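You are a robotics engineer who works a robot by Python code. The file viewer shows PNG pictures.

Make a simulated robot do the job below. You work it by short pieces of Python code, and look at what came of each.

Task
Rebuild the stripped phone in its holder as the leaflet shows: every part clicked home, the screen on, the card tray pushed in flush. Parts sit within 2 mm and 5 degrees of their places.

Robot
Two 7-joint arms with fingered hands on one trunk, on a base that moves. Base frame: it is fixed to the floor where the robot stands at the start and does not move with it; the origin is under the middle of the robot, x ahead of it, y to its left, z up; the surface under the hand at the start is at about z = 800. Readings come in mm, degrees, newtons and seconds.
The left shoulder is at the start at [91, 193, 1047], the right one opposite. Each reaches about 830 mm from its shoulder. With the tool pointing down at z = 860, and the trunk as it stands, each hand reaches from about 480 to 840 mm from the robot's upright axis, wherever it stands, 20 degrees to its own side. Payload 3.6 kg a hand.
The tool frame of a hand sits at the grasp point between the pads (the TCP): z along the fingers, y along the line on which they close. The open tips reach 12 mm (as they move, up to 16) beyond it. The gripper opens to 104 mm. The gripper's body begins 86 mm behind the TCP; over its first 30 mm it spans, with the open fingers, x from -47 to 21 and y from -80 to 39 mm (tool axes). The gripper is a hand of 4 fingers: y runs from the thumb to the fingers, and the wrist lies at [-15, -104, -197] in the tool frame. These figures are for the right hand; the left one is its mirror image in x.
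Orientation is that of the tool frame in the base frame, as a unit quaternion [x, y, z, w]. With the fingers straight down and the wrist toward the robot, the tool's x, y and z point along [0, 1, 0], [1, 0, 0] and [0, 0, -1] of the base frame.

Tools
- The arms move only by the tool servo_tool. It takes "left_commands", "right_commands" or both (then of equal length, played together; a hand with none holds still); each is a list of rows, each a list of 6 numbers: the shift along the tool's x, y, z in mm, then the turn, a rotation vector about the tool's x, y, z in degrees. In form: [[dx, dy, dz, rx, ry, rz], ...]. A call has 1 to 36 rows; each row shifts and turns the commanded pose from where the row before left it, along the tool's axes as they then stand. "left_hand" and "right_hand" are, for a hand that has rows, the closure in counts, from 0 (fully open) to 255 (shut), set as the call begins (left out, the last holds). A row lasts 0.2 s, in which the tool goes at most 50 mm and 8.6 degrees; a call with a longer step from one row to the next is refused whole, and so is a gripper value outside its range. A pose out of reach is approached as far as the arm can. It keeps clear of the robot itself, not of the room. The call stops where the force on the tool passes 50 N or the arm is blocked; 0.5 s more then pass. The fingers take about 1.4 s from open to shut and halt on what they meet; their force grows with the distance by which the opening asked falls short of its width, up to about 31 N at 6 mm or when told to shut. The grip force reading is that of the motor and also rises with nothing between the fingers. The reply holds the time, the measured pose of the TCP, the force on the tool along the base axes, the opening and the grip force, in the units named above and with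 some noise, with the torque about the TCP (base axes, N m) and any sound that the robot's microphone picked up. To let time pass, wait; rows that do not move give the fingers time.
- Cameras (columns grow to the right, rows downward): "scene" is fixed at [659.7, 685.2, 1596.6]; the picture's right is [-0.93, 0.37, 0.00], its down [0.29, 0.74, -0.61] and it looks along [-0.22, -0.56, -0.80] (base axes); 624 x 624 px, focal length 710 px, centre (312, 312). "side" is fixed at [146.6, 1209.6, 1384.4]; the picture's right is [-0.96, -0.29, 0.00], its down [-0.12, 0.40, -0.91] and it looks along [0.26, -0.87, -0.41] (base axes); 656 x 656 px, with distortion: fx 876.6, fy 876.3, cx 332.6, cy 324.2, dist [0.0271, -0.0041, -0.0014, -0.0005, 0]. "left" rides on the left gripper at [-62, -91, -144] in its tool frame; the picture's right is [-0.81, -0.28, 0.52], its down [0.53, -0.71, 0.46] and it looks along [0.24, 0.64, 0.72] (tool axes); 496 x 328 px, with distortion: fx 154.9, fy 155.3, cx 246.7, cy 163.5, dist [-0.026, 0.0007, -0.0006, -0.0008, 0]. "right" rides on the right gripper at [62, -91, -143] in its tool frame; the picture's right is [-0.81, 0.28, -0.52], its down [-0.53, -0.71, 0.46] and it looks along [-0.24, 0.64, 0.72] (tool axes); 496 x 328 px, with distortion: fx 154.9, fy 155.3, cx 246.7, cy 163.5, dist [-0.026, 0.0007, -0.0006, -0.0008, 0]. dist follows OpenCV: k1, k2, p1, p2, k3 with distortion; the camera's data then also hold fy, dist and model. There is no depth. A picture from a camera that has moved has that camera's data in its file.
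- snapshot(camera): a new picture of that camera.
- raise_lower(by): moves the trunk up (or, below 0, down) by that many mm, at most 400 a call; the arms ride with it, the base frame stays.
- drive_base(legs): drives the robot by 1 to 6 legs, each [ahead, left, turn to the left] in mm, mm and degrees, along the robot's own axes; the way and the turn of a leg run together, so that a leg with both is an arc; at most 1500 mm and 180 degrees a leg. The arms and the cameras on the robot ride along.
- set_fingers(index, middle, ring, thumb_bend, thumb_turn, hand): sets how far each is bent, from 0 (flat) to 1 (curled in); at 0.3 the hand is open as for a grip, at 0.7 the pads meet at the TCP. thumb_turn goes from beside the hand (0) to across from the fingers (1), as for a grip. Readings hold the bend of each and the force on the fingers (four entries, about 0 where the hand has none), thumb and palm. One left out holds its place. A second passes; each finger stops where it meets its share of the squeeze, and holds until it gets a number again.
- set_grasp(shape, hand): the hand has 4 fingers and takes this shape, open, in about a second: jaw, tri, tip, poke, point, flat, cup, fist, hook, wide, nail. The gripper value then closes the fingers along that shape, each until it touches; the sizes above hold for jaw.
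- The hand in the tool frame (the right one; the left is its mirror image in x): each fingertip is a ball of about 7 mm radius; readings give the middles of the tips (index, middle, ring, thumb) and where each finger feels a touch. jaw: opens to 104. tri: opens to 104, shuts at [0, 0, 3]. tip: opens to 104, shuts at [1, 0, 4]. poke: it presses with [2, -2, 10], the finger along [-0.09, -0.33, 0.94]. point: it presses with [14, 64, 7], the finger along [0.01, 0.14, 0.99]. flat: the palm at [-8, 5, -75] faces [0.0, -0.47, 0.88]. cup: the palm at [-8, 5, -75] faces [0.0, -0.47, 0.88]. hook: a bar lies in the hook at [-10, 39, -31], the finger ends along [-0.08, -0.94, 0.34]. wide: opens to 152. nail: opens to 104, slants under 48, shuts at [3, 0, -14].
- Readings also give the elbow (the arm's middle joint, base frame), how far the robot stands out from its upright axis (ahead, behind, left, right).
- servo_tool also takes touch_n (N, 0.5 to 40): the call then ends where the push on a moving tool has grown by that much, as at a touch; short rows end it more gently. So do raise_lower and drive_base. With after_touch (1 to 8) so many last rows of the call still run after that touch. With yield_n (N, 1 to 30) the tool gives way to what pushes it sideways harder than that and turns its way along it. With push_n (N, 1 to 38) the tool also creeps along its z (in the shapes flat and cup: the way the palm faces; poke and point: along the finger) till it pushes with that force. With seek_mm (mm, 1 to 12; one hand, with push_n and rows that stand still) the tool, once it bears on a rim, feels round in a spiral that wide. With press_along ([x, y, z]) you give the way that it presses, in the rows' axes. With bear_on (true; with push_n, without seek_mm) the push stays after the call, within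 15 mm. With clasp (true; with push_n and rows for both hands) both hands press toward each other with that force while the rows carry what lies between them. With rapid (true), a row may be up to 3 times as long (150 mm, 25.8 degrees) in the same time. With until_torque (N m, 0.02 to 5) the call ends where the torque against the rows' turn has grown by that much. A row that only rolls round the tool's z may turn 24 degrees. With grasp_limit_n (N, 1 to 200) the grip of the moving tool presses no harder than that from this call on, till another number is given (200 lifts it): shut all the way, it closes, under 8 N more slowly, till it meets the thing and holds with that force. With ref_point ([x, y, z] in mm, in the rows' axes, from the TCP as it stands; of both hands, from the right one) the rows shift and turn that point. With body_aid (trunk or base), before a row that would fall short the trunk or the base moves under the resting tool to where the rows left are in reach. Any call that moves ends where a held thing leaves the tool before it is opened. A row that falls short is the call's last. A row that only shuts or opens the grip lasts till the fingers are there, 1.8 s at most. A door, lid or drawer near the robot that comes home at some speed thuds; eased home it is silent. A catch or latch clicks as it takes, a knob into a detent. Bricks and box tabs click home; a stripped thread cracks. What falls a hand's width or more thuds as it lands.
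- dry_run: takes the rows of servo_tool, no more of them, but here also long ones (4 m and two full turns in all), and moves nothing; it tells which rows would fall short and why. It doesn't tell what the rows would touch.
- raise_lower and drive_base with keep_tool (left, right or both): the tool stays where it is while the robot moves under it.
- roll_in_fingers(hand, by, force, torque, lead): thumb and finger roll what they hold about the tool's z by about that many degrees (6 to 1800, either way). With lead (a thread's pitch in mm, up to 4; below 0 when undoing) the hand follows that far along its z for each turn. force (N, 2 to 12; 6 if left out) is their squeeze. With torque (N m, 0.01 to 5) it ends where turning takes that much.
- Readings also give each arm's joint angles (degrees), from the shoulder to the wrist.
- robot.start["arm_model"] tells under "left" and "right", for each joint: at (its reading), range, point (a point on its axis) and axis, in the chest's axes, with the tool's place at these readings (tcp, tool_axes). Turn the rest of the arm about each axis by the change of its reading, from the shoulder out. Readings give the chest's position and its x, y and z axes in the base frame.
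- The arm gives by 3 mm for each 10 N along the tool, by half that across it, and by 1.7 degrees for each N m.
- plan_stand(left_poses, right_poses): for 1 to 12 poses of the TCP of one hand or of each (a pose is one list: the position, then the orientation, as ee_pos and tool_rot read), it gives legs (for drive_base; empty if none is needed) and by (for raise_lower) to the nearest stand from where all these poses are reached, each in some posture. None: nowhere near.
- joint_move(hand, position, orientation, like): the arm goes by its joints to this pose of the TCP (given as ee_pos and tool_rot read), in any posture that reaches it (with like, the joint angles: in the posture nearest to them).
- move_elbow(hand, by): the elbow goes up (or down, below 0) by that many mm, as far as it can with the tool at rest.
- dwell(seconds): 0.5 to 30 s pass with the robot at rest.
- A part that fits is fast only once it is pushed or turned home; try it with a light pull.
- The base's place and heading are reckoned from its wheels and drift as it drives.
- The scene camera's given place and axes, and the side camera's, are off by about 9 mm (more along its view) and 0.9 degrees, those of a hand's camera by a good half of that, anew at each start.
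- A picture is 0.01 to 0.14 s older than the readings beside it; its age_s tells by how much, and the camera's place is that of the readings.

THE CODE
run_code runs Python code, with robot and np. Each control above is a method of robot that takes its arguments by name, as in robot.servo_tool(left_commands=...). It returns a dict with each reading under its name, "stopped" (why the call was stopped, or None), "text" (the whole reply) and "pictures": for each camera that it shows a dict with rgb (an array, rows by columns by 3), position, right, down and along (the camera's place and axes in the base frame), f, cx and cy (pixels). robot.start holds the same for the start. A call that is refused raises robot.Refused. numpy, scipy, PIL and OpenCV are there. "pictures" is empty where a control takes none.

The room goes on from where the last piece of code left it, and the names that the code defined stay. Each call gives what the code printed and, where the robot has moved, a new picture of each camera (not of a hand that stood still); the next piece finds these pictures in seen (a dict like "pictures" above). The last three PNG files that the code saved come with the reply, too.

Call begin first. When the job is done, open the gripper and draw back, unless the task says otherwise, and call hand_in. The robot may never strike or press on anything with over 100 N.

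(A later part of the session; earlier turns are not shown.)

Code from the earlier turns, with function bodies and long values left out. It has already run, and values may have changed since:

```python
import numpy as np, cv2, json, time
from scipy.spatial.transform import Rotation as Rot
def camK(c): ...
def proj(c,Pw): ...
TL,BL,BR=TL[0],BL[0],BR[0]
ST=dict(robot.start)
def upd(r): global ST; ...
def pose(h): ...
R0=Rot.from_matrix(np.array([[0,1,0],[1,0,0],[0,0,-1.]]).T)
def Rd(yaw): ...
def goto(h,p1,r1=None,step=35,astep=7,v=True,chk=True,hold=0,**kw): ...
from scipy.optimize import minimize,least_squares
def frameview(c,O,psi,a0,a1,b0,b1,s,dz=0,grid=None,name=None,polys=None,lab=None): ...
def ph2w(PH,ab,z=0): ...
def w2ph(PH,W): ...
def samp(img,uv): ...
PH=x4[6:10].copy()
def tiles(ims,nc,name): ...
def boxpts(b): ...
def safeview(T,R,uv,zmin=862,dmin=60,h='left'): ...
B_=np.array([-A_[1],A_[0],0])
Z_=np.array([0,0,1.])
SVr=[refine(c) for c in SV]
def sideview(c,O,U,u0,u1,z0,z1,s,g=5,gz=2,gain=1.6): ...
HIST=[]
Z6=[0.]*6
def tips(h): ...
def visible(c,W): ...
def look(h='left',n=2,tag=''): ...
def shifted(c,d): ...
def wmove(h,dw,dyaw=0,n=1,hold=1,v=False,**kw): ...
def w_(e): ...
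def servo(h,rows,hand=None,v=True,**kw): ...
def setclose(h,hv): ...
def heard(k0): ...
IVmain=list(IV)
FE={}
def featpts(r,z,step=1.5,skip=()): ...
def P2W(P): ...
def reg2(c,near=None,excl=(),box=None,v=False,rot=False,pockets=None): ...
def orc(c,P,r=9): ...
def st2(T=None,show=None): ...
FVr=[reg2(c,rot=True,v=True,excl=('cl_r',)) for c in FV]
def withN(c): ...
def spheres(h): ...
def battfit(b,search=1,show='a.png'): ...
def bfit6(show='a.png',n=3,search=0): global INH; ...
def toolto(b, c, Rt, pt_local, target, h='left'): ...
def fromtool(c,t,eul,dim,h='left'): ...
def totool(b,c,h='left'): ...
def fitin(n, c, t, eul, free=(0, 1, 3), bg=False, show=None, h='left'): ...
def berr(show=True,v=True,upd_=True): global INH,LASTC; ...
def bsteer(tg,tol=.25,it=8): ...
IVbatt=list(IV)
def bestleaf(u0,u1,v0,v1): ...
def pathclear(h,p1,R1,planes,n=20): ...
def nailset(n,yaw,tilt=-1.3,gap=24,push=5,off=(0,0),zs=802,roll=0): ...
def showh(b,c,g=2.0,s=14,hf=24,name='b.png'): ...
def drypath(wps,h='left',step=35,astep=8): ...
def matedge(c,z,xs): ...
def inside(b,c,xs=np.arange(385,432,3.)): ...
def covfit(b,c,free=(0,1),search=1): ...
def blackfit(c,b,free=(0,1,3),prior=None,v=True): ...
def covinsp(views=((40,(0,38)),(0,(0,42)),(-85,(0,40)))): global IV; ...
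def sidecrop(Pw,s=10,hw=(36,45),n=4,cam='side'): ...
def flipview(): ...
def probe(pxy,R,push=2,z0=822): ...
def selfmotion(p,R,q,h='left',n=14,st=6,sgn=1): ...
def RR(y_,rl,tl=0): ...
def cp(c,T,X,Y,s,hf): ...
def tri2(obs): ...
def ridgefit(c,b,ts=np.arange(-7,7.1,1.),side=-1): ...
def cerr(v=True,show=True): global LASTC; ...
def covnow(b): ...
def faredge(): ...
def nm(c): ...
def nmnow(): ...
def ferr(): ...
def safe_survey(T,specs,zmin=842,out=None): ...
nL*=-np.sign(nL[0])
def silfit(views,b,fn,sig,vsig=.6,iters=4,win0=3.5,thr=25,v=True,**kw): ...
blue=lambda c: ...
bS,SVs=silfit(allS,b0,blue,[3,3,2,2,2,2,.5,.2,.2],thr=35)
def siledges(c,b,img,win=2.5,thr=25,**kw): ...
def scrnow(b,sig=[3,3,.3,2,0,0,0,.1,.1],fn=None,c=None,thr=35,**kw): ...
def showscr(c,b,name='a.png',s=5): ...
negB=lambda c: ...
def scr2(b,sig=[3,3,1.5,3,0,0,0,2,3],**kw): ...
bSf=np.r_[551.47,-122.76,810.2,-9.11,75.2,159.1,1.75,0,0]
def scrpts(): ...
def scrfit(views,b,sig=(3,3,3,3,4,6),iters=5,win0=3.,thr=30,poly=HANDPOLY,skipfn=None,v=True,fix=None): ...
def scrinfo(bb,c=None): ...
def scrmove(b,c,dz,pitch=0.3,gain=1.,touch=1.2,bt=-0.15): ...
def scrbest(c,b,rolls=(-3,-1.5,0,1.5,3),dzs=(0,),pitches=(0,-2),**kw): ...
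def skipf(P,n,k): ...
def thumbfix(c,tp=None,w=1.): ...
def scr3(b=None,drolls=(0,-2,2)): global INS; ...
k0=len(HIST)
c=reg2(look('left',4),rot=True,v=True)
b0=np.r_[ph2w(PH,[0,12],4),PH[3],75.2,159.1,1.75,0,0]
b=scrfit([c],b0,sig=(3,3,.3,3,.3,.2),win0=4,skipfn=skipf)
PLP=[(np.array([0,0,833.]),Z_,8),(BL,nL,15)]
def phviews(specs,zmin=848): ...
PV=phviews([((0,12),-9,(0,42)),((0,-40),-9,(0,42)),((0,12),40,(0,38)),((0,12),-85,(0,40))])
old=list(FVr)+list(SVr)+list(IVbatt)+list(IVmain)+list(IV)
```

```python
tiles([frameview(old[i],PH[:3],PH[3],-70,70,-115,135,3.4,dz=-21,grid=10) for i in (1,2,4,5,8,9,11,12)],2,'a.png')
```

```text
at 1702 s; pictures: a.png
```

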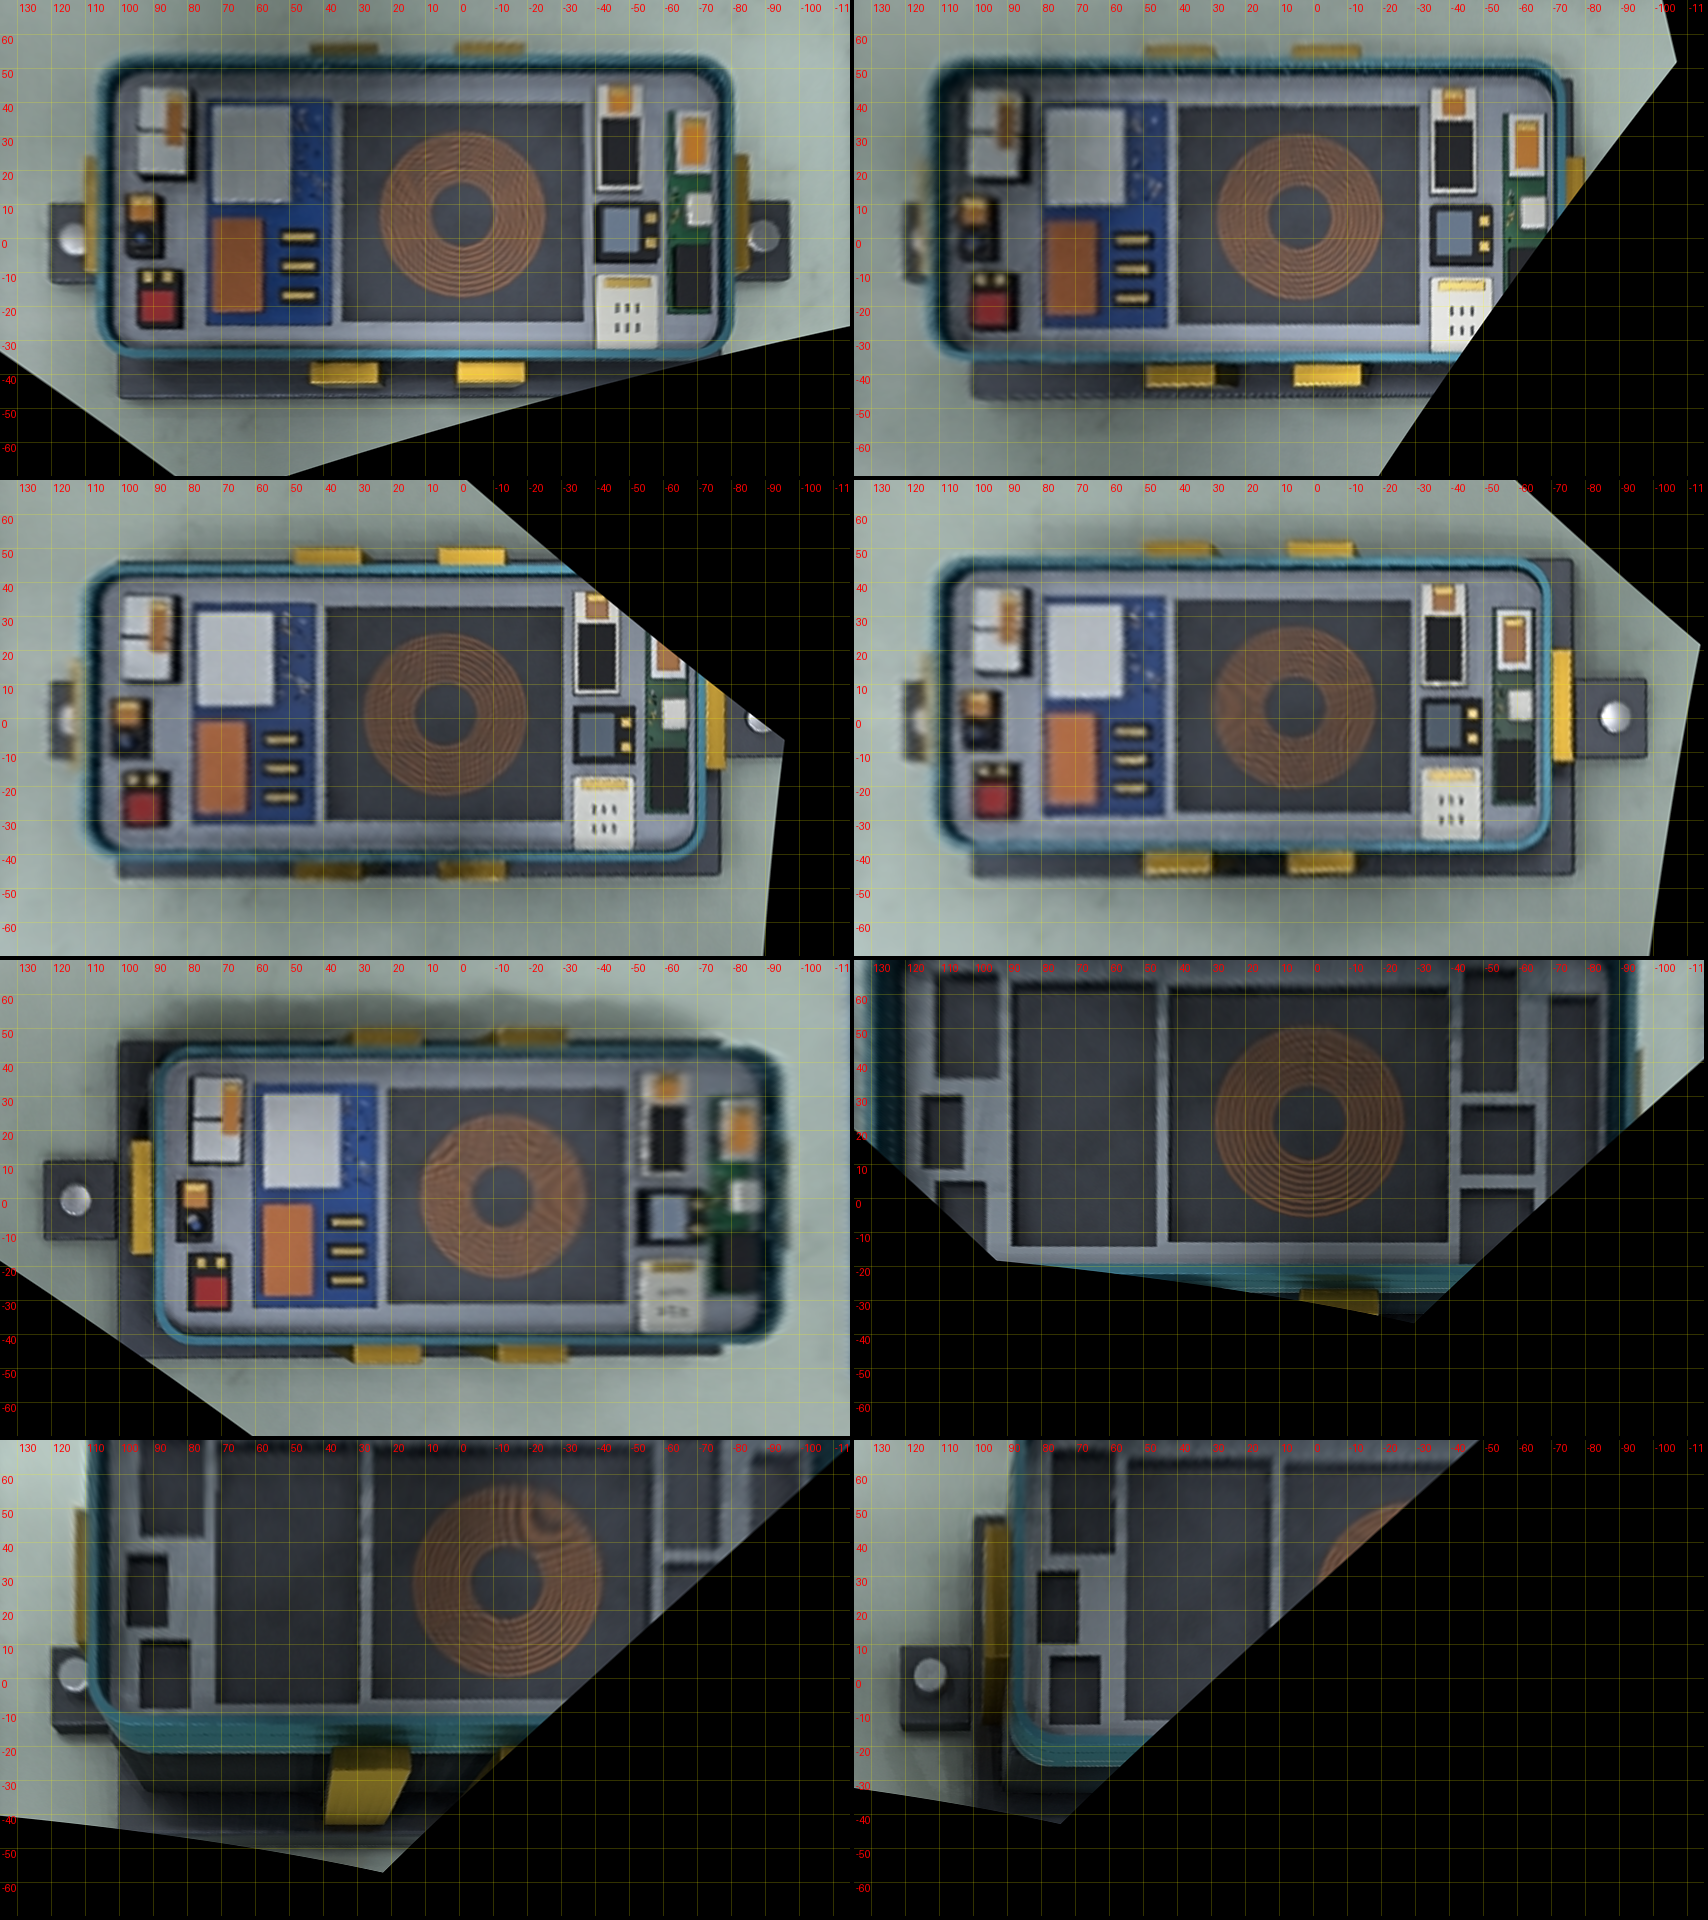

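```python
HB={'base':np.array([-46,46,-76,100,-26.4,-20.]),'earR':np.array([-11,11,-97,-76,-26.4,-20.]),'earL':np.array([-11,11,100,121,-26.4,-20.])}
OB=[np.array([-38.3,38.3,-68.3,92.3,-20,4.]),np.array([-43.9,43.9,-16.2,1.6,-20,.2]),np.array([-43.9,43.9,21.6,39.5,-20,.2]),np.array([-15.1,14.4,-73.8,97.7,-20,.3])]
SCRBOX=None
def bx8(r): return np.array([[r[i],r[2+j],r[4+k]] for i in(0,1) for j in(0,1) for k in(0,1)],float)
def hullof(c,W):
    # clip long boxes against the camera plane by sampling their edges
    pts=[W[i]+(W[j]-W[i])*t for i in range(8) for j in range(i) for t in np.linspace(0,1,9)]
    K,d,R,t=camK(c);Q=(np.array(pts)-t)@R.T;Q=Q[Q[:,2]>8]
    if len(Q)<3: return None
    return cv2.convexHull(np.float32(Q[:,:2]/Q[:,2:]*155))
def npx(c,W):
    K,d,R,t=camK(c);Q=(np.atleast_2d(W)-t)@R.T;return Q[:,:2]/Q[:,2:]*155
def inh(h,q,m=0): return np.zeros(len(q),bool) if h is None else np.array([cv2.pointPolygonTest(h,(float(a),float(b_)),True)>-m for a,b_ in q])
def holdpts(c,extra=()):
    o=w2ph(PH,c['position']);Ps=[];Ts=[];Ns=[];ID=[];hulls=[hullof(c,P2W(bx8(r))) for r in OB]+[hullof(c,e) for e in extra];hb={n:hullof(c,P2W(bx8(r))) for n,r in HB.items()}
    for n,r in HB.items():
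        for e in range(4):
            ax=0 if e<2 else 1;sg=1 if e%2 else -1;low=sg*(o[ax]-r[e])>0;lo,hi=(r[2],r[3]) if e<2 else (r[0],r[1])
            t=np.arange(lo+2,hi-1.9,2.5);Pp=np.zeros((len(t),3));Pp[:,ax]=r[e];Pp[:,1-ax]=t;Pp[:,2]=r[4] if low else r[5]
            W=P2W(Pp);ok=visible(c,W);q=npx(c,W)
            for h in hulls+[h for m,h in hb.items() if m!=n]: ok&=~inh(h,q,3)
            for p in Pp[ok]: Ps.append(p);Ts.append(np.eye(3)[1-ax]);Ns.append(np.eye(3)[ax]*sg);ID.append((n,e,4 if low else 5,np.array([1,1,1])/3**.5))
    for n,(r,z,col,skip) in FE.items():
        if not n.startswith('cl'): continue
        Bp,N,E=featpts(r,z,skip=skip);W=P2W(Bp);ok=visible(c,W);q=npx(c,W)
        ph=[hullof(c,P2W(bx8(np.array([-38,38,-68,92,z+.5,4.]))))]+hulls[len(OB):]
        for h in ph: ok&=~inh(h,q,1.5)
        for p,nn,e in zip(Bp[ok],N[ok],E[ok]):
            if nn@(o-p)>0: continue   # only true silhouettes
            Ps.append(p);Ns.append(nn);Ts.append(np.array([-nn[1],nn[0],0]));ID.append((n,e,-1,np.array([-.5,-.3,.81]) ))
    return np.array(Ps),np.array(Ts),np.array(Ns),ID
def holdedges(c,win=3,extra=(),thr=25):
    Ps,Ts,Ns,ID=holdpts(c,extra);out=[];ts=np.linspace(-1,1,25)
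    if not len(Ps): return out
    u0=proj(c,P2W(Ps));ut=proj(c,P2W(Ps+Ts))-u0;un=proj(c,P2W(Ps+Ns))-u0
    for i in range(len(Ps)):
        if np.isnan([u0[i],ut[i],un[i]]).any(): continue
        nn=np.array([ut[i,1],-ut[i,0]])/np.linalg.norm(ut[i]);nn*=np.sign(nn@un[i]);uv=u0[i]+np.outer(ts*win,nn)
        p=sum(ID[i][3][k]*samp(c['rgbf'][...,k],uv) for k in range(3))
        if np.isnan(p).any(): continue
        d=np.gradient(p);j=np.argmax(d)
        if j<2 or j>22 or p[j:].max()-p[:j].min()<thr: continue
        f=j+.5*(d[j-1]-d[j+1])/(d[j-1]-2*d[j]+d[j+1]);out.append((Ps[i],u0[i]+nn*win*(f-12)/12,nn,ID[i]))
    return out
oldS=old[:9]+old[11:]
for it in range(2):
    obs=[holdedges(c,3) for c in oldS];names=list(HB);x0=np.concatenate([HB[n] for n in names])
    def res(x):
        r=[]
        for c,ob in zip(oldS,obs):
            ob=[o for o in ob if o[3][0] in HB]
            if not ob: continue
            Pp=np.array([o[0] for o in ob])
            for i,o in enumerate(ob): k=names.index(o[3][0])*6;Pp[i,0 if o[3][1]<2 else 1]=x[k+o[3][1]];Pp[i,2]=x[k+o[3][2]]
            r.append(((proj(c,P2W(Pp))-np.array([o[1] for o in ob]))*np.array([o[2] for o in ob])).sum(1))
        return np.nan_to_num(np.concatenate(r+[(x-x0)*.15]))
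    o=least_squares(res,x0,loss='soft_l1',f_scale=.2)
    for i,n in enumerate(names): HB[n]=o.x[6*i:6*i+6]
    print(HB,np.median(np.abs(o.fun)),len(o.fun))
```

```text
{'base': array([-46.73,  46.55, -76.76, 100.42, -25.27, -20.96]), 'earR': array([-11.59,  12.58, -98.97, -76.  , -25.72, -24.19]), 'earL': array([-12.47,  11.61, 100.  , 122.15, -24.94, -22.98])} 0.295083390965438 852
{'base': array([-46.75,  46.88, -76.77, 100.42, -25.19, -20.94]), 'earR': array([-11.59,  12.48, -98.88, -76.  , -25.66, -23.86]), 'earL': array([-12.49,  11.75, 100.  , 122.16, -24.97, -23.08])} 0.27210873244303946 875
at 1702 s; pictures: none, as the robot has not moved
```

```python
def regH(c,extra=(),v=True,near=None,sig=1.0):
    cc=c;tot=np.zeros(3)
    for it in range(3):
        ob=holdedges(cc,3.5 if it==0 else 2,extra)
        if len(ob)<6: print('regH few');return c
        Pp=np.array([o[0] for o in ob]);W=P2W(Pp);U=np.array([o[1] for o in ob]);N=np.array([o[2] for o in ob]);wt=np.array([1.6 if o[3][0].startswith('cl') else .7 for o in ob])
        if near is not None: wt=wt/np.sqrt(1+(np.linalg.norm(Pp[:,:2]-near,axis=1)/45)**2)
        def mv(y):
            c2=shifted(cc,y[:3])
            for kk in('right','down','along'): c2[kk]=Rot.from_rotvec(np.radians(y[3:])).apply(c2[kk])
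            return c2
        o=least_squares(lambda y:np.r_[np.nan_to_num(((proj(mv(y),W)-U)*N).sum(1))*wt,(tot+y[:3])*.45/sig,y[3:]*5],np.zeros(6),loss='soft_l1',f_scale=.25);cc=mv(o.x);tot+=o.x[:3]
    if v: print('regH n',len(ob),'clamp',sum(x[3][0].startswith('cl') for x in ob),'shift',w2ph(PH,PH[:3]+tot),'med',np.median(np.abs(o.fun)).round(2))
    return cc
b=np.r_[ph2w(PH,[-3.4,13],4),PH[3],75.2,159.1,1.75,0,0]
PVr=[regH(c,[boxpts(b)]) for c in PV]
def sk2(P,n,k): return k=='e' and P[1]>78 and -30<P[0]<-9
bb=scrfit(PVr,b,sig=(3,3,2,3,2,1),win0=3,skipfn=sk2,poly=None);scrinfo(bb)
tiles([frameview(c,PH[:3],PH[3],-50,50,-80,104,5,dz=4,polys=[[(-38,-68),(-38,92),(38,92),(38,-68)]]) for c in PVr],2,'a.png')
```

```text
regH n 67 clamp 29 shift [-0.01 -0.73 -0.07] med 0.09
regH n 96 clamp 25 shift [ 0.48 -0.55  0.34] med 0.17
regH n 22 clamp 22 shift [-0.15 -0.46 -0.18] med 0.09
regH n 54 clamp 21 shift [ 0.37 -0.94  0.78] med 0.07
scrfit n 337 med px 0.24 out 71
centre [-4.05 11.74  4.98] ypr 0.15 [-0.62 -0.31]  
  corners NR,FR,NL,FL [[-3.8, -0.4, 1.0], [-3.9, -0.2, 1.8], [-4.3, -0.4, 0.1], [-4.3, -0.2, 1.0]]
at 1702 s; pictures: a.png
```

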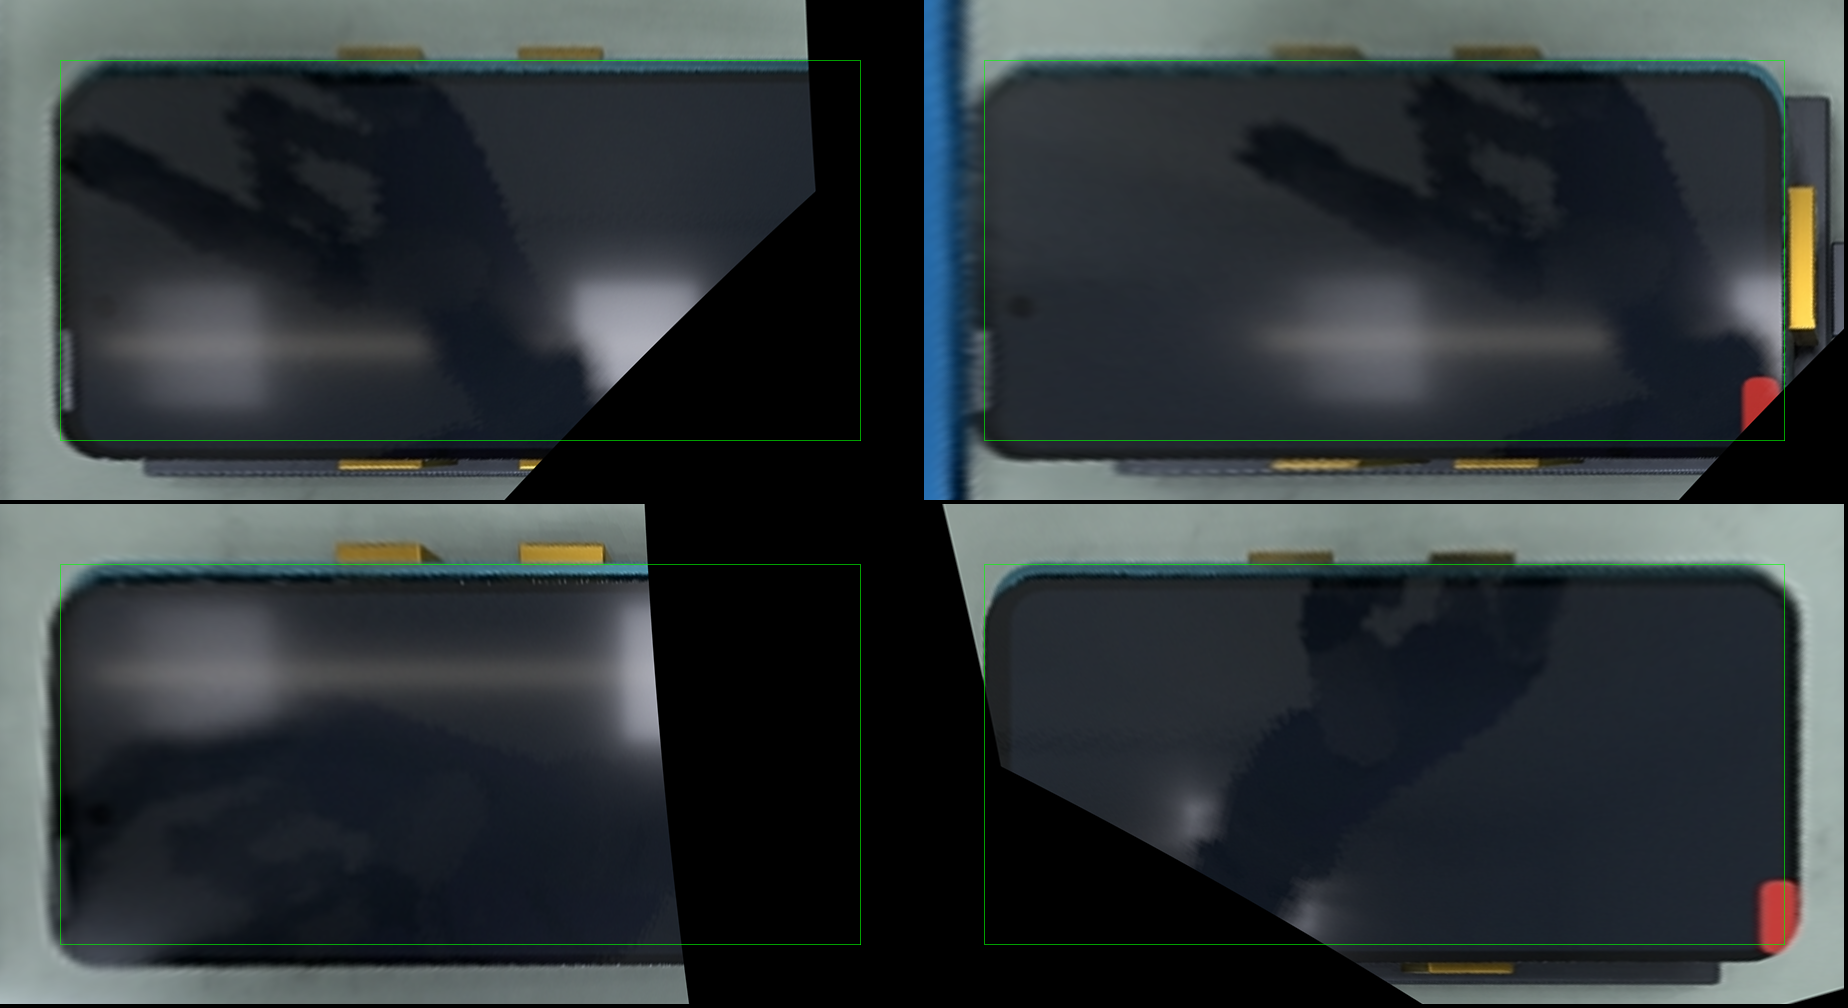

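```python
bSc=bb.copy()
goto('left',ph2w(PH,[20,12],55),Rd(-40),v=False)
Rn=Rd(PH[3]);goto('left',ph2w(PH,[6,12],45),Rn,v=False)
upd(robot.set_grasp(shape='tip',hand='left'));upd(robot.dwell(seconds=.8));print(ST['left_fingertips'])
th=np.array(ST['left_fingertips'][3]);pt=ph2w(PH,[-53,11.6],4.8)-Rn.apply(th)
goto('left',pt+[0,0,14],Rn,v=False,step=10,hold=2)
def thnow():
    c=regH(look('left',4),[boxpts(bSc)]);t=w2ph(PH,c['tcp']+pose('left')[1].apply(ST['left_fingertips'][3]));print('thumb',t,'raw',w2ph(PH,pose('left')[0]+pose('left')[1].apply(ST['left_fingertips'][3])));return t,c
t,c=thnow()
wmove('left',w_([-53-t[0],11.6-t[1]])+[0,0,10-t[2]],n=3,hold=2);t,c=thnow()
r=wmove('left',w_([0,11.6-t[1]])+[0,0,4.8-t[2]],n=6,hold=2,touch_n=1.5,v=True);t,c=thnow()
b=scrfit([c],bSc,sig=(3,3,.1,3,.05,.05),win0=3,skipfn=skipf);scrinfo(b);showscr(c,b)
```

```text
[[0.5, 56.9, 2.7], [8.8, -3.8, -47.3], [24.3, -7.0, -55.4], [0.0, -59.7, 1.3]]
regH n 114 clamp 21 shift [ 0.68  0.1  -0.05] med 0.06
thumb [-53.13  13.14  17.18] raw [-54.17  13.48  17.48]
regH n 114 clamp 20 shift [-0.09  1.23 -0.18] med 0.08
thumb [-53.35  10.75  10.26] raw [-53.88   9.78  10.6 ]
t=1711.7 pos=[474.7, 137.7, 831.9] F=[0.3, -0.7, 0.0] w=99.7 gf=0.1 meanF=[0.13, -0.28, -0.27]
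regH n 116 clamp 22 shift [-0.04  0.43 -0.26] med 0.07
thumb [-53.37  10.96   4.28] raw [-53.91  10.59   4.9 ]
scrfit n 66 med px 0.18 out 16
centre [-3.76 11.86  5.29] ypr 0.3 [-0.64 -0.31]  
  corners NR,FR,NL,FL [[-3.4, -0.3, 1.3], [-3.4, 0.1, 2.1], [-4.2, -0.3, 0.4], [-4.2, 0.1, 1.3]]
at 1712 s; pictures: scene, left, side, a.png
```

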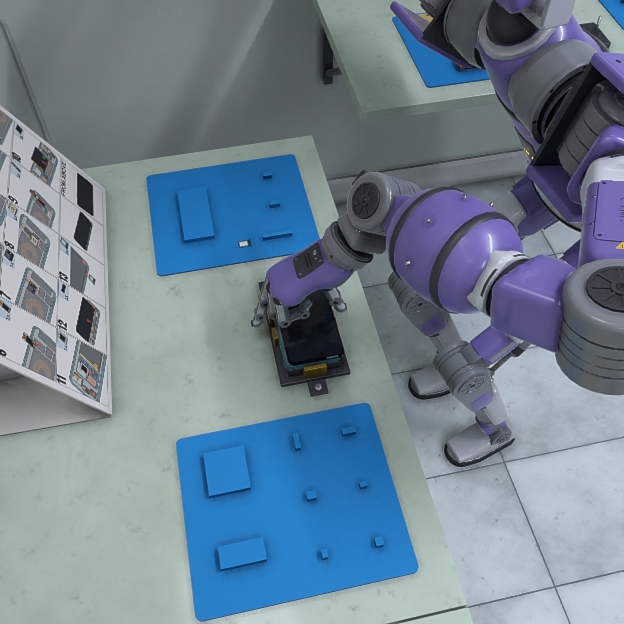

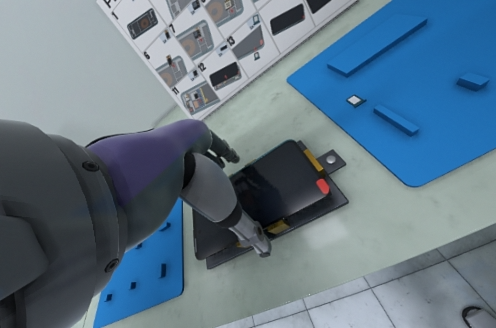

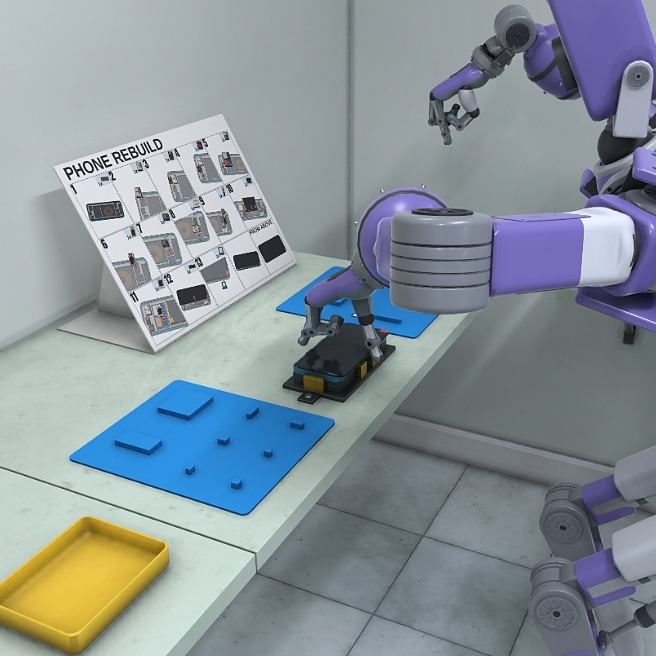

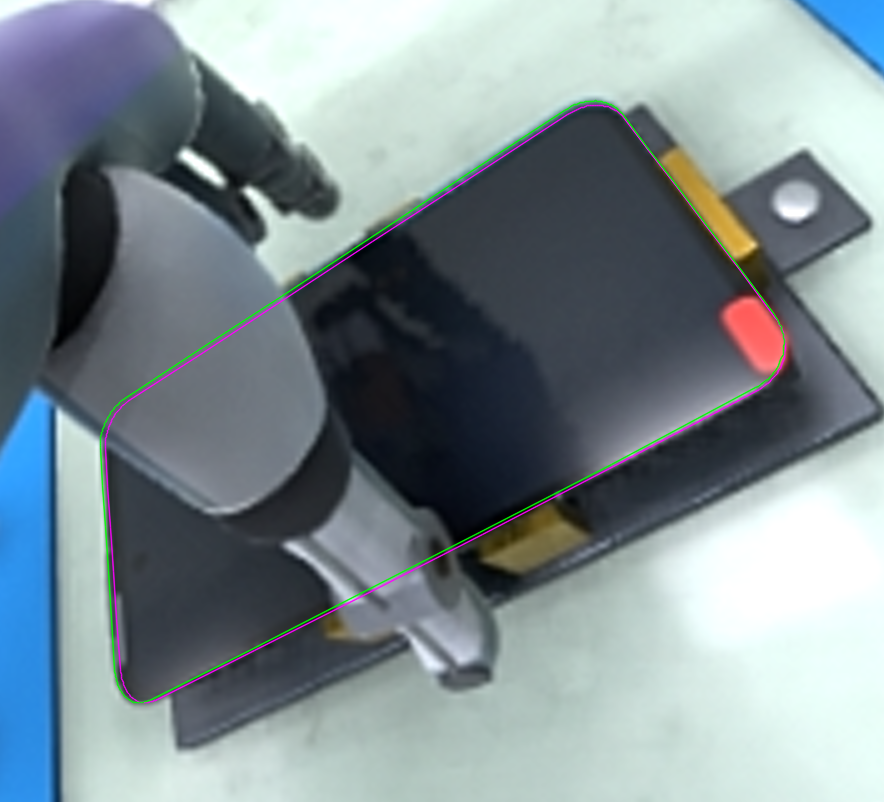

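```python
def tabcen(c,O,psi,z,a0=-29,b0=-75.3,half=12):
    A=np.array([np.cos(np.radians(psi)),np.sin(np.radians(psi)),0]);B=np.array([-A[1],A[0],0])
    aa,bb_=np.meshgrid(np.arange(-half,half,.2)+a0,np.arange(-half*.7,half*.7,.2)+b0,indexing='ij');W=np.array([O[0],O[1],z])+aa[...,None]*A+bb_[...,None]*B
    uv=proj(c,W.reshape(-1,3));im=c['rgbf'][...,0]-c['rgbf'][...,1];v=np.nan_to_num(samp(im,uv)).reshape(aa.shape);m=np.clip((v/np.percentile(v,95)-.3)/.4,0,1)
    return np.array([(aa*m).sum(),(bb_*m).sum()])/m.sum()
TC=np.array([tabcen(SVs[i],bSf,bSf[3],811.95) for i in (1,8,12,13,14)]);print(TC);TC0=TC[[0,1,2]].mean(0)
def taberr(c,z=5.75): return tabcen(c,ph2w(PH,[0,12]),PH[3],PH[2]+z,a0=-31)-TC0
print([taberr(x).round(2) for x in (PVr[3],c)],[taberr(x,6.75).round(2) for x in (PVr[3],c)])
k0=len(HIST)
for d in (3.5,1.5,1.,1.):
    r=wmove('left',w_([d,0.15]),n=int(d/.35),hold=2,touch_n=1.3,v=True);t,c=thnow();e=taberr(c);print('   tab err',e,tips('left'))
    if e[0]>-1 or r['stopped']: break
```

```text
[[-28.65 -75.19]
 [-29.22 -75.4 ]
 [-29.05 -75.26]
 [-28.   -75.12]
 [-28.08 -75.03]]
[array([-3.33, -1.68]), array([-2.96, -0.43])] [array([-3.43, -0.69]), array([-3.35, -0.35])]
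t=1714.3 pos=[478.0, 138.7, 832.5] F=[0.2, 0.3, -0.1] w=99.7 gf=0.0 meanF=[-0.12, 0.0, 0.25]
regH n 115 clamp 22 shift [ 0.05  0.28 -0.14] med 0.07
thumb [-50.36  12.25   4.99] raw [-50.81  12.09   5.5 ]
   tab err [-2.91 -0.28] idx [ 0.5 56.9  2.7] th [  0.  -59.7   1.3] ff [0.0, 0.0, 0.0, 0.0, 0.1, 0.1]
t=1715.7 pos=[479.3, 136.8, 831.6] F=[-0.7, 0.5, -0.8] w=99.7 gf=0.0 meanF=[-0.19, -0.01, -0.02]
regH n 116 clamp 22 shift [0.03 0.48 0.13] med 0.06
thumb [-49.36  11.78   4.69] raw [-49.22  10.42   4.6 ]
   tab err [-1.82 -0.06] idx [ 0.5 56.9  2.7] th [  0.  -59.7   1.3] ff [0.0, 0.0, 0.1, 0.0, 0.1, 0.0]
t=1716.7 pos=[479.5, 137.1, 831.1] F=[0.8, 0.3, 0.8] w=99.7 gf=0.0 meanF=[0.08, -0.41, 0.12]
regH n 117 clamp 22 shift [0.3  0.8  0.36] med 0.07
thumb [-48.43  11.46   4.62] raw [-49.07  10.75   4.1 ]
   tab err [-0.29 -0.13] idx [ 0.5 56.9  2.7] th [  0.  -59.7   1.3] ff [0.0, 0.0, 0.0, 0.0, 0.1, 0.0]
at 1717 s; pictures: scene, left, side
```

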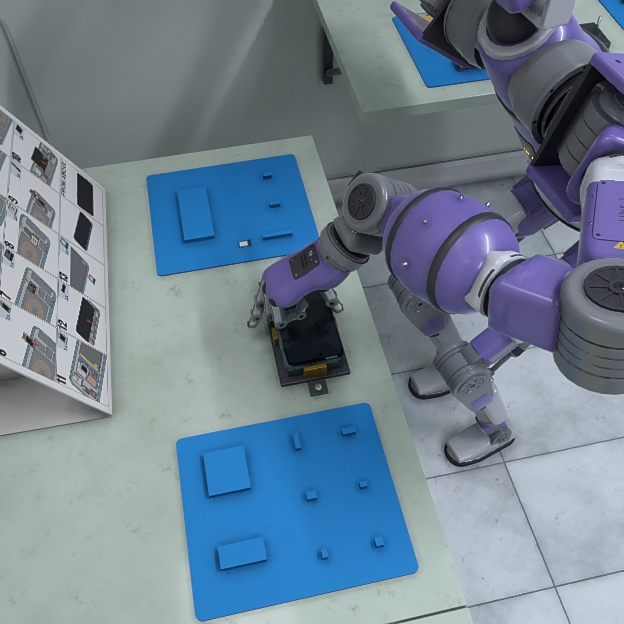

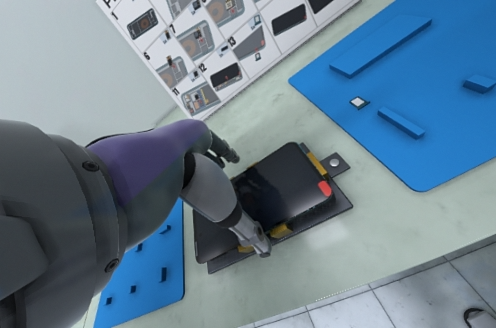

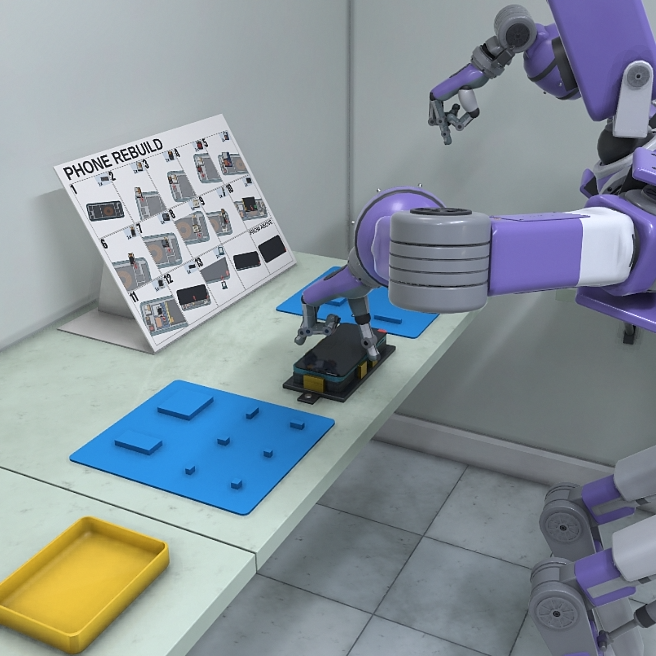

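```python
wmove('left',w_([-3,0]),n=2,hold=0);wmove('left',np.array([0,0,45.]),n=3,hold=0);setclose('left',230)
PV=phviews([((0,12),-9,(0,42)),((0,-40),-9,(0,42)),((0,12),40,(0,38)),((0,60),-85,(0,40)),((0,12),-85,(0,40))])
b=np.r_[ph2w(PH,[-.5,12],4.5),PH[3],75.2,159.1,1.75,0,0]
PVr=[regH(c,[boxpts(b)]) for c in PV]
tiles([frameview(c,PH[:3],PH[3],-50,50,-80,104,5,dz=4,polys=[[(-38,-68),(-38,92),(38,92),(38,-68)]]) for c in PVr],2,'a.png')
print([taberr(x).round(2) for x in (PVr[1],PVr[4])])
```

```text
regH n 72 clamp 34 shift [0.69 0.07 0.29] med 0.08
regH n 103 clamp 30 shift [1.04 0.28 0.82] med 0.14
regH n 40 clamp 40 shift [-0.04  0.39  0.28] med 0.11
regH n 92 clamp 26 shift [-0.23 -0.36  0.11] med 0.15
regH n 48 clamp 12 shift [ 0.19 -0.59 -0.17] med 0.04
[array([0.85, 0.49]), array([-0.64, -1.42])]
at 1732 s; pictures: scene, left, side, a.png
```

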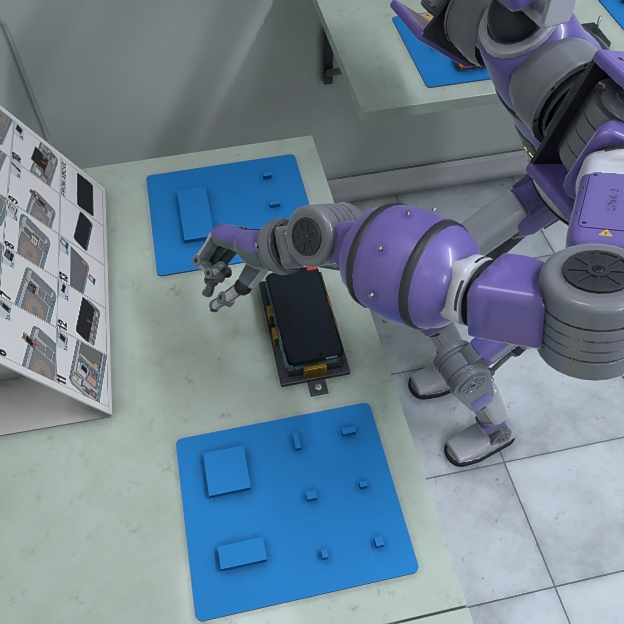

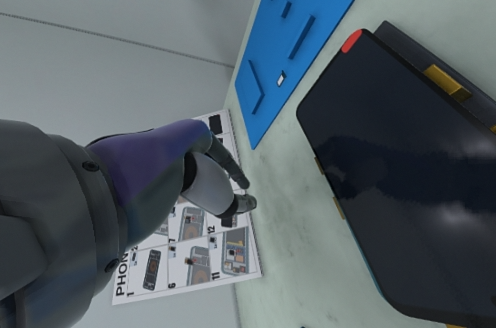

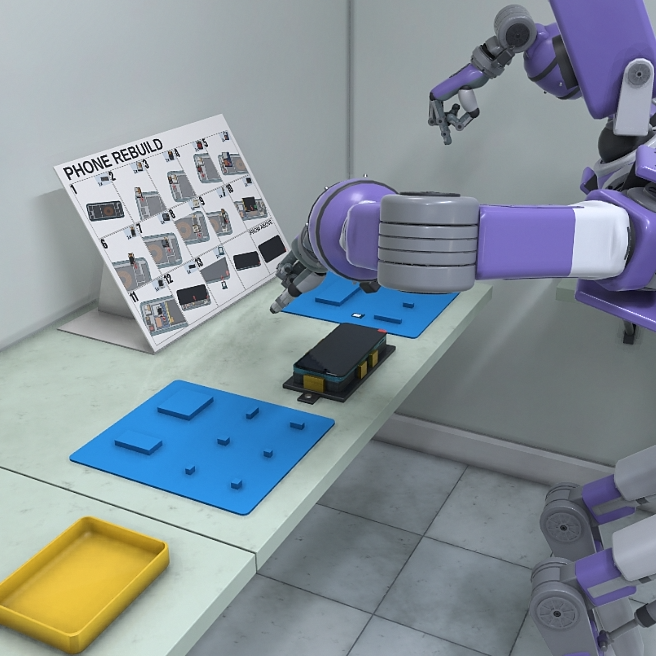

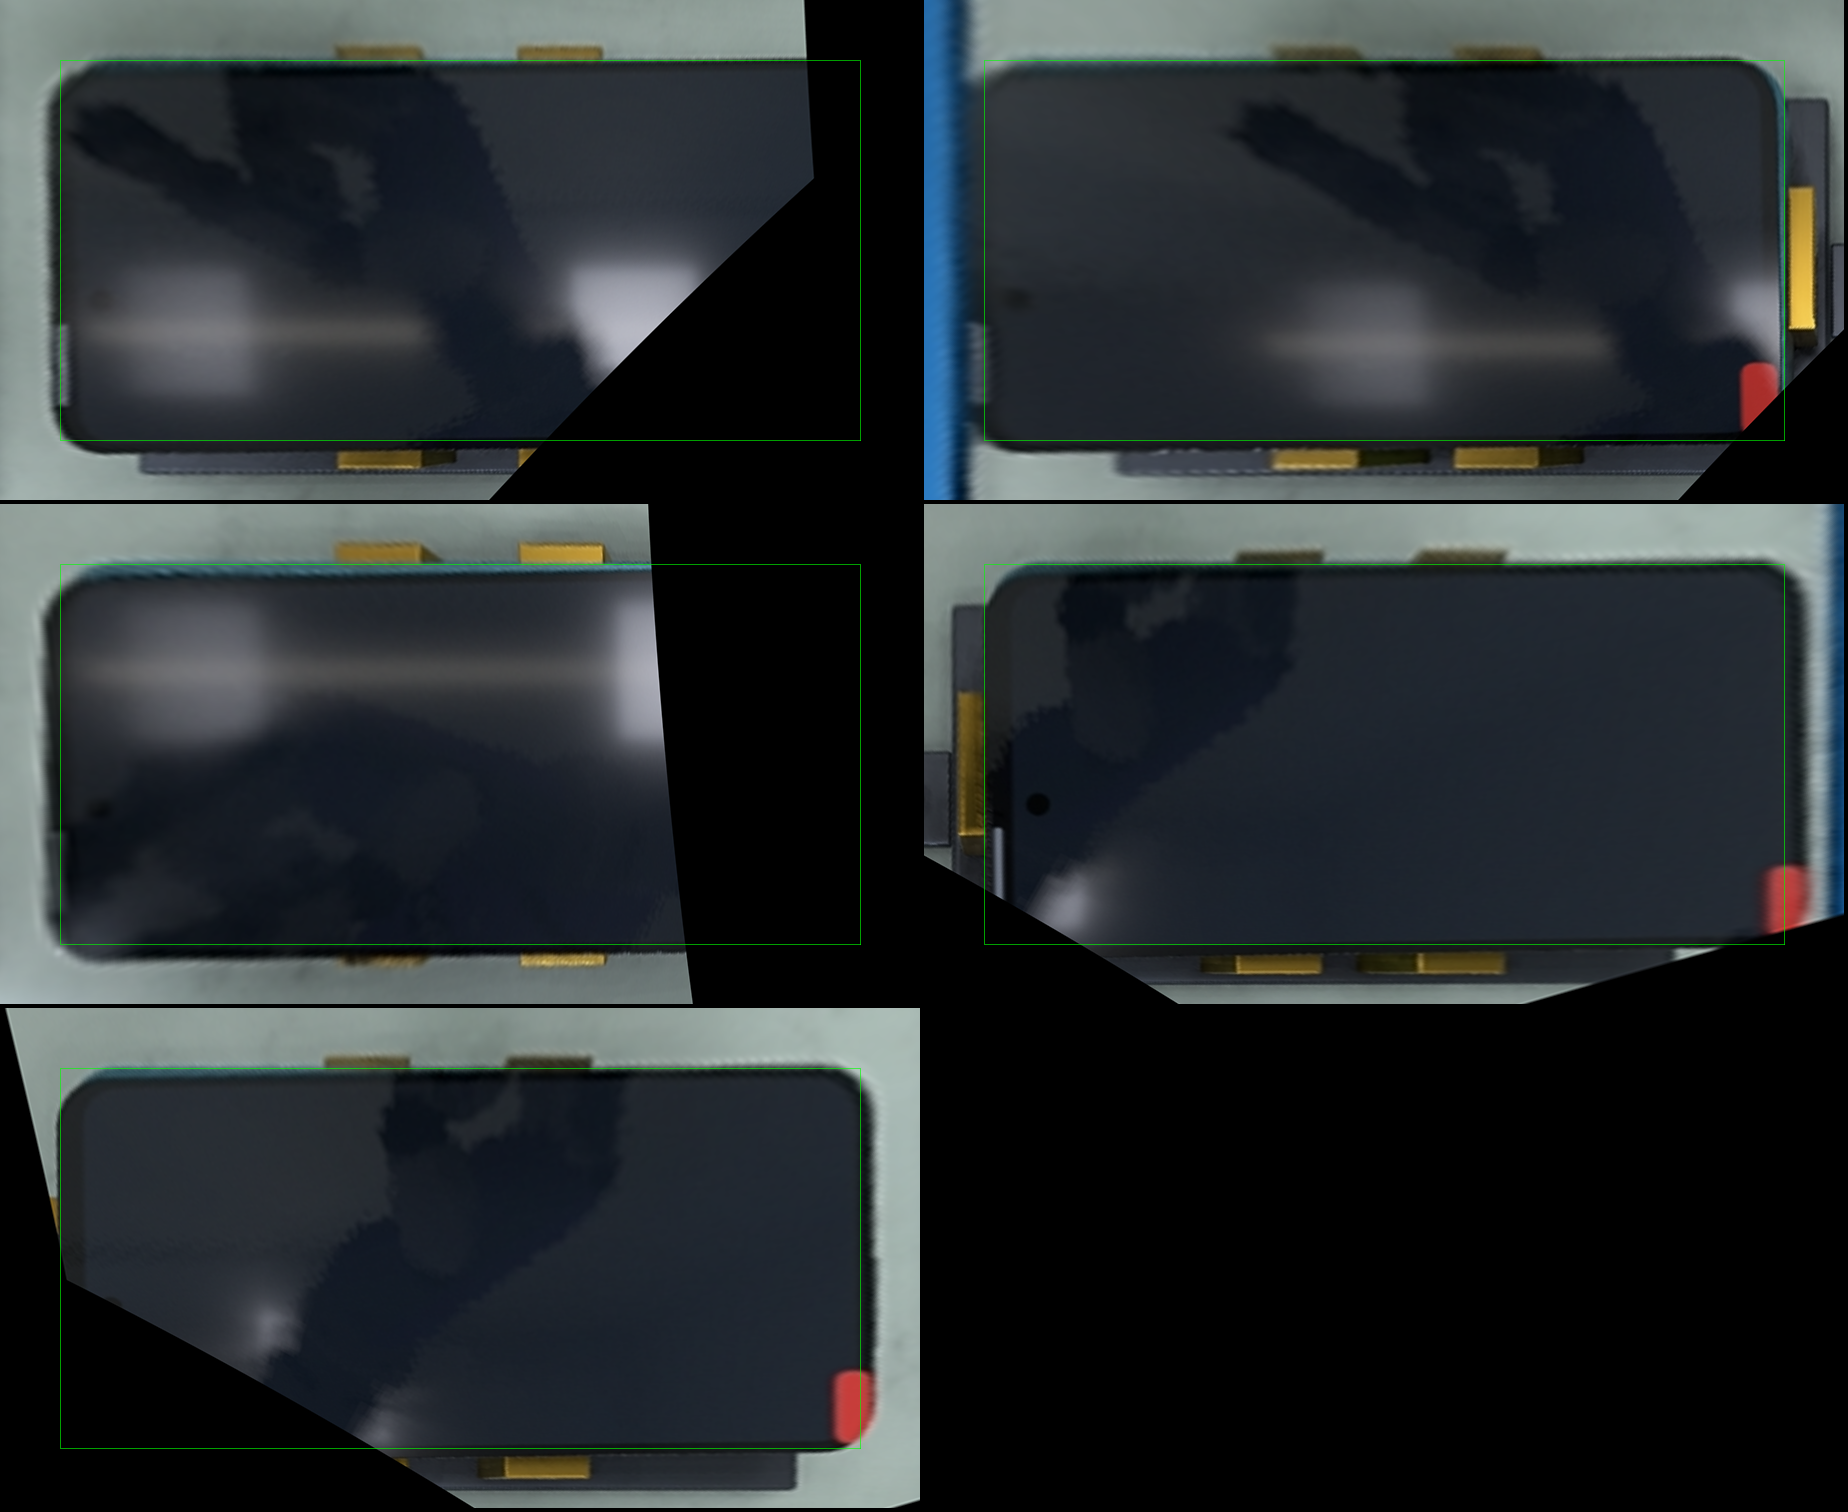

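```python
for v_ in SVr: print(v_['tp'],(R0.inv()*v_['tr']).as_euler('xyz',degrees=True),(v_['tr']*R0.inv()).as_euler('ZYX',degrees=True))
goto('left',ph2w(PH,[60,12],75),Rd(-40)*Rot.from_euler('y',20,degrees=True),v=False)
LVs=[]
for v_,db in ((SVr[1],-25),(SVr[1],40),(SVr[2],50)):
    p=v_['tp']+B_*db;cl=pathclear('left',p,v_['tr'],PLP,n=10)[0];print(cl.min(0)[:2].round(1),cl[:,2].max().round(2))
    goto('left',p,v_['tr'],hold=2,v=False);LVs.append(look('left',4));print(w2ph(PH,LVs[-1]['position']))
LVr=[regH(c,[boxpts(b)]) for c in LVs]
O=ph2w(PH,[-38,0],0)
tiles([sideview(c,O,B_,-75,100,-12,14,10,g=10,gain=1.0) for c in LVr],1,'a.png')
```

```text
[574.4 138.5 897. ] [-6.69 66.49 52.65] [-58.79  -2.66  66.64]
[539.  123.8 877.9] [-6.69 66.49 52.65] [-58.79  -2.66  66.64]
[560.9 193.  899. ] [-6.89 66.69 52.02] [-58.36  -2.72  66.84]
[583.9 242.8 900.3] [-6.89 66.69 52.02] [-58.36  -2.72  66.84]
[ 15.4 133.9] 0.0
[-107.85  -46.38   43.04]
[ 13.9 134. ] 0.0
[-106.87   18.69   44.53]
[ 15.4 135.5] 0.0
[-98.99  98.01  65.78]
regH n 66 clamp 22 shift [ 0.44 -1.46  0.88] med 0.14
regH n 27 clamp 4 shift [ 0.31 -1.03  0.15] med 0.1
regH n 48 clamp 2 shift [-0.21 -1.01  0.19] med 0.12
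at 1738 s; pictures: scene, left, side, a.png
```

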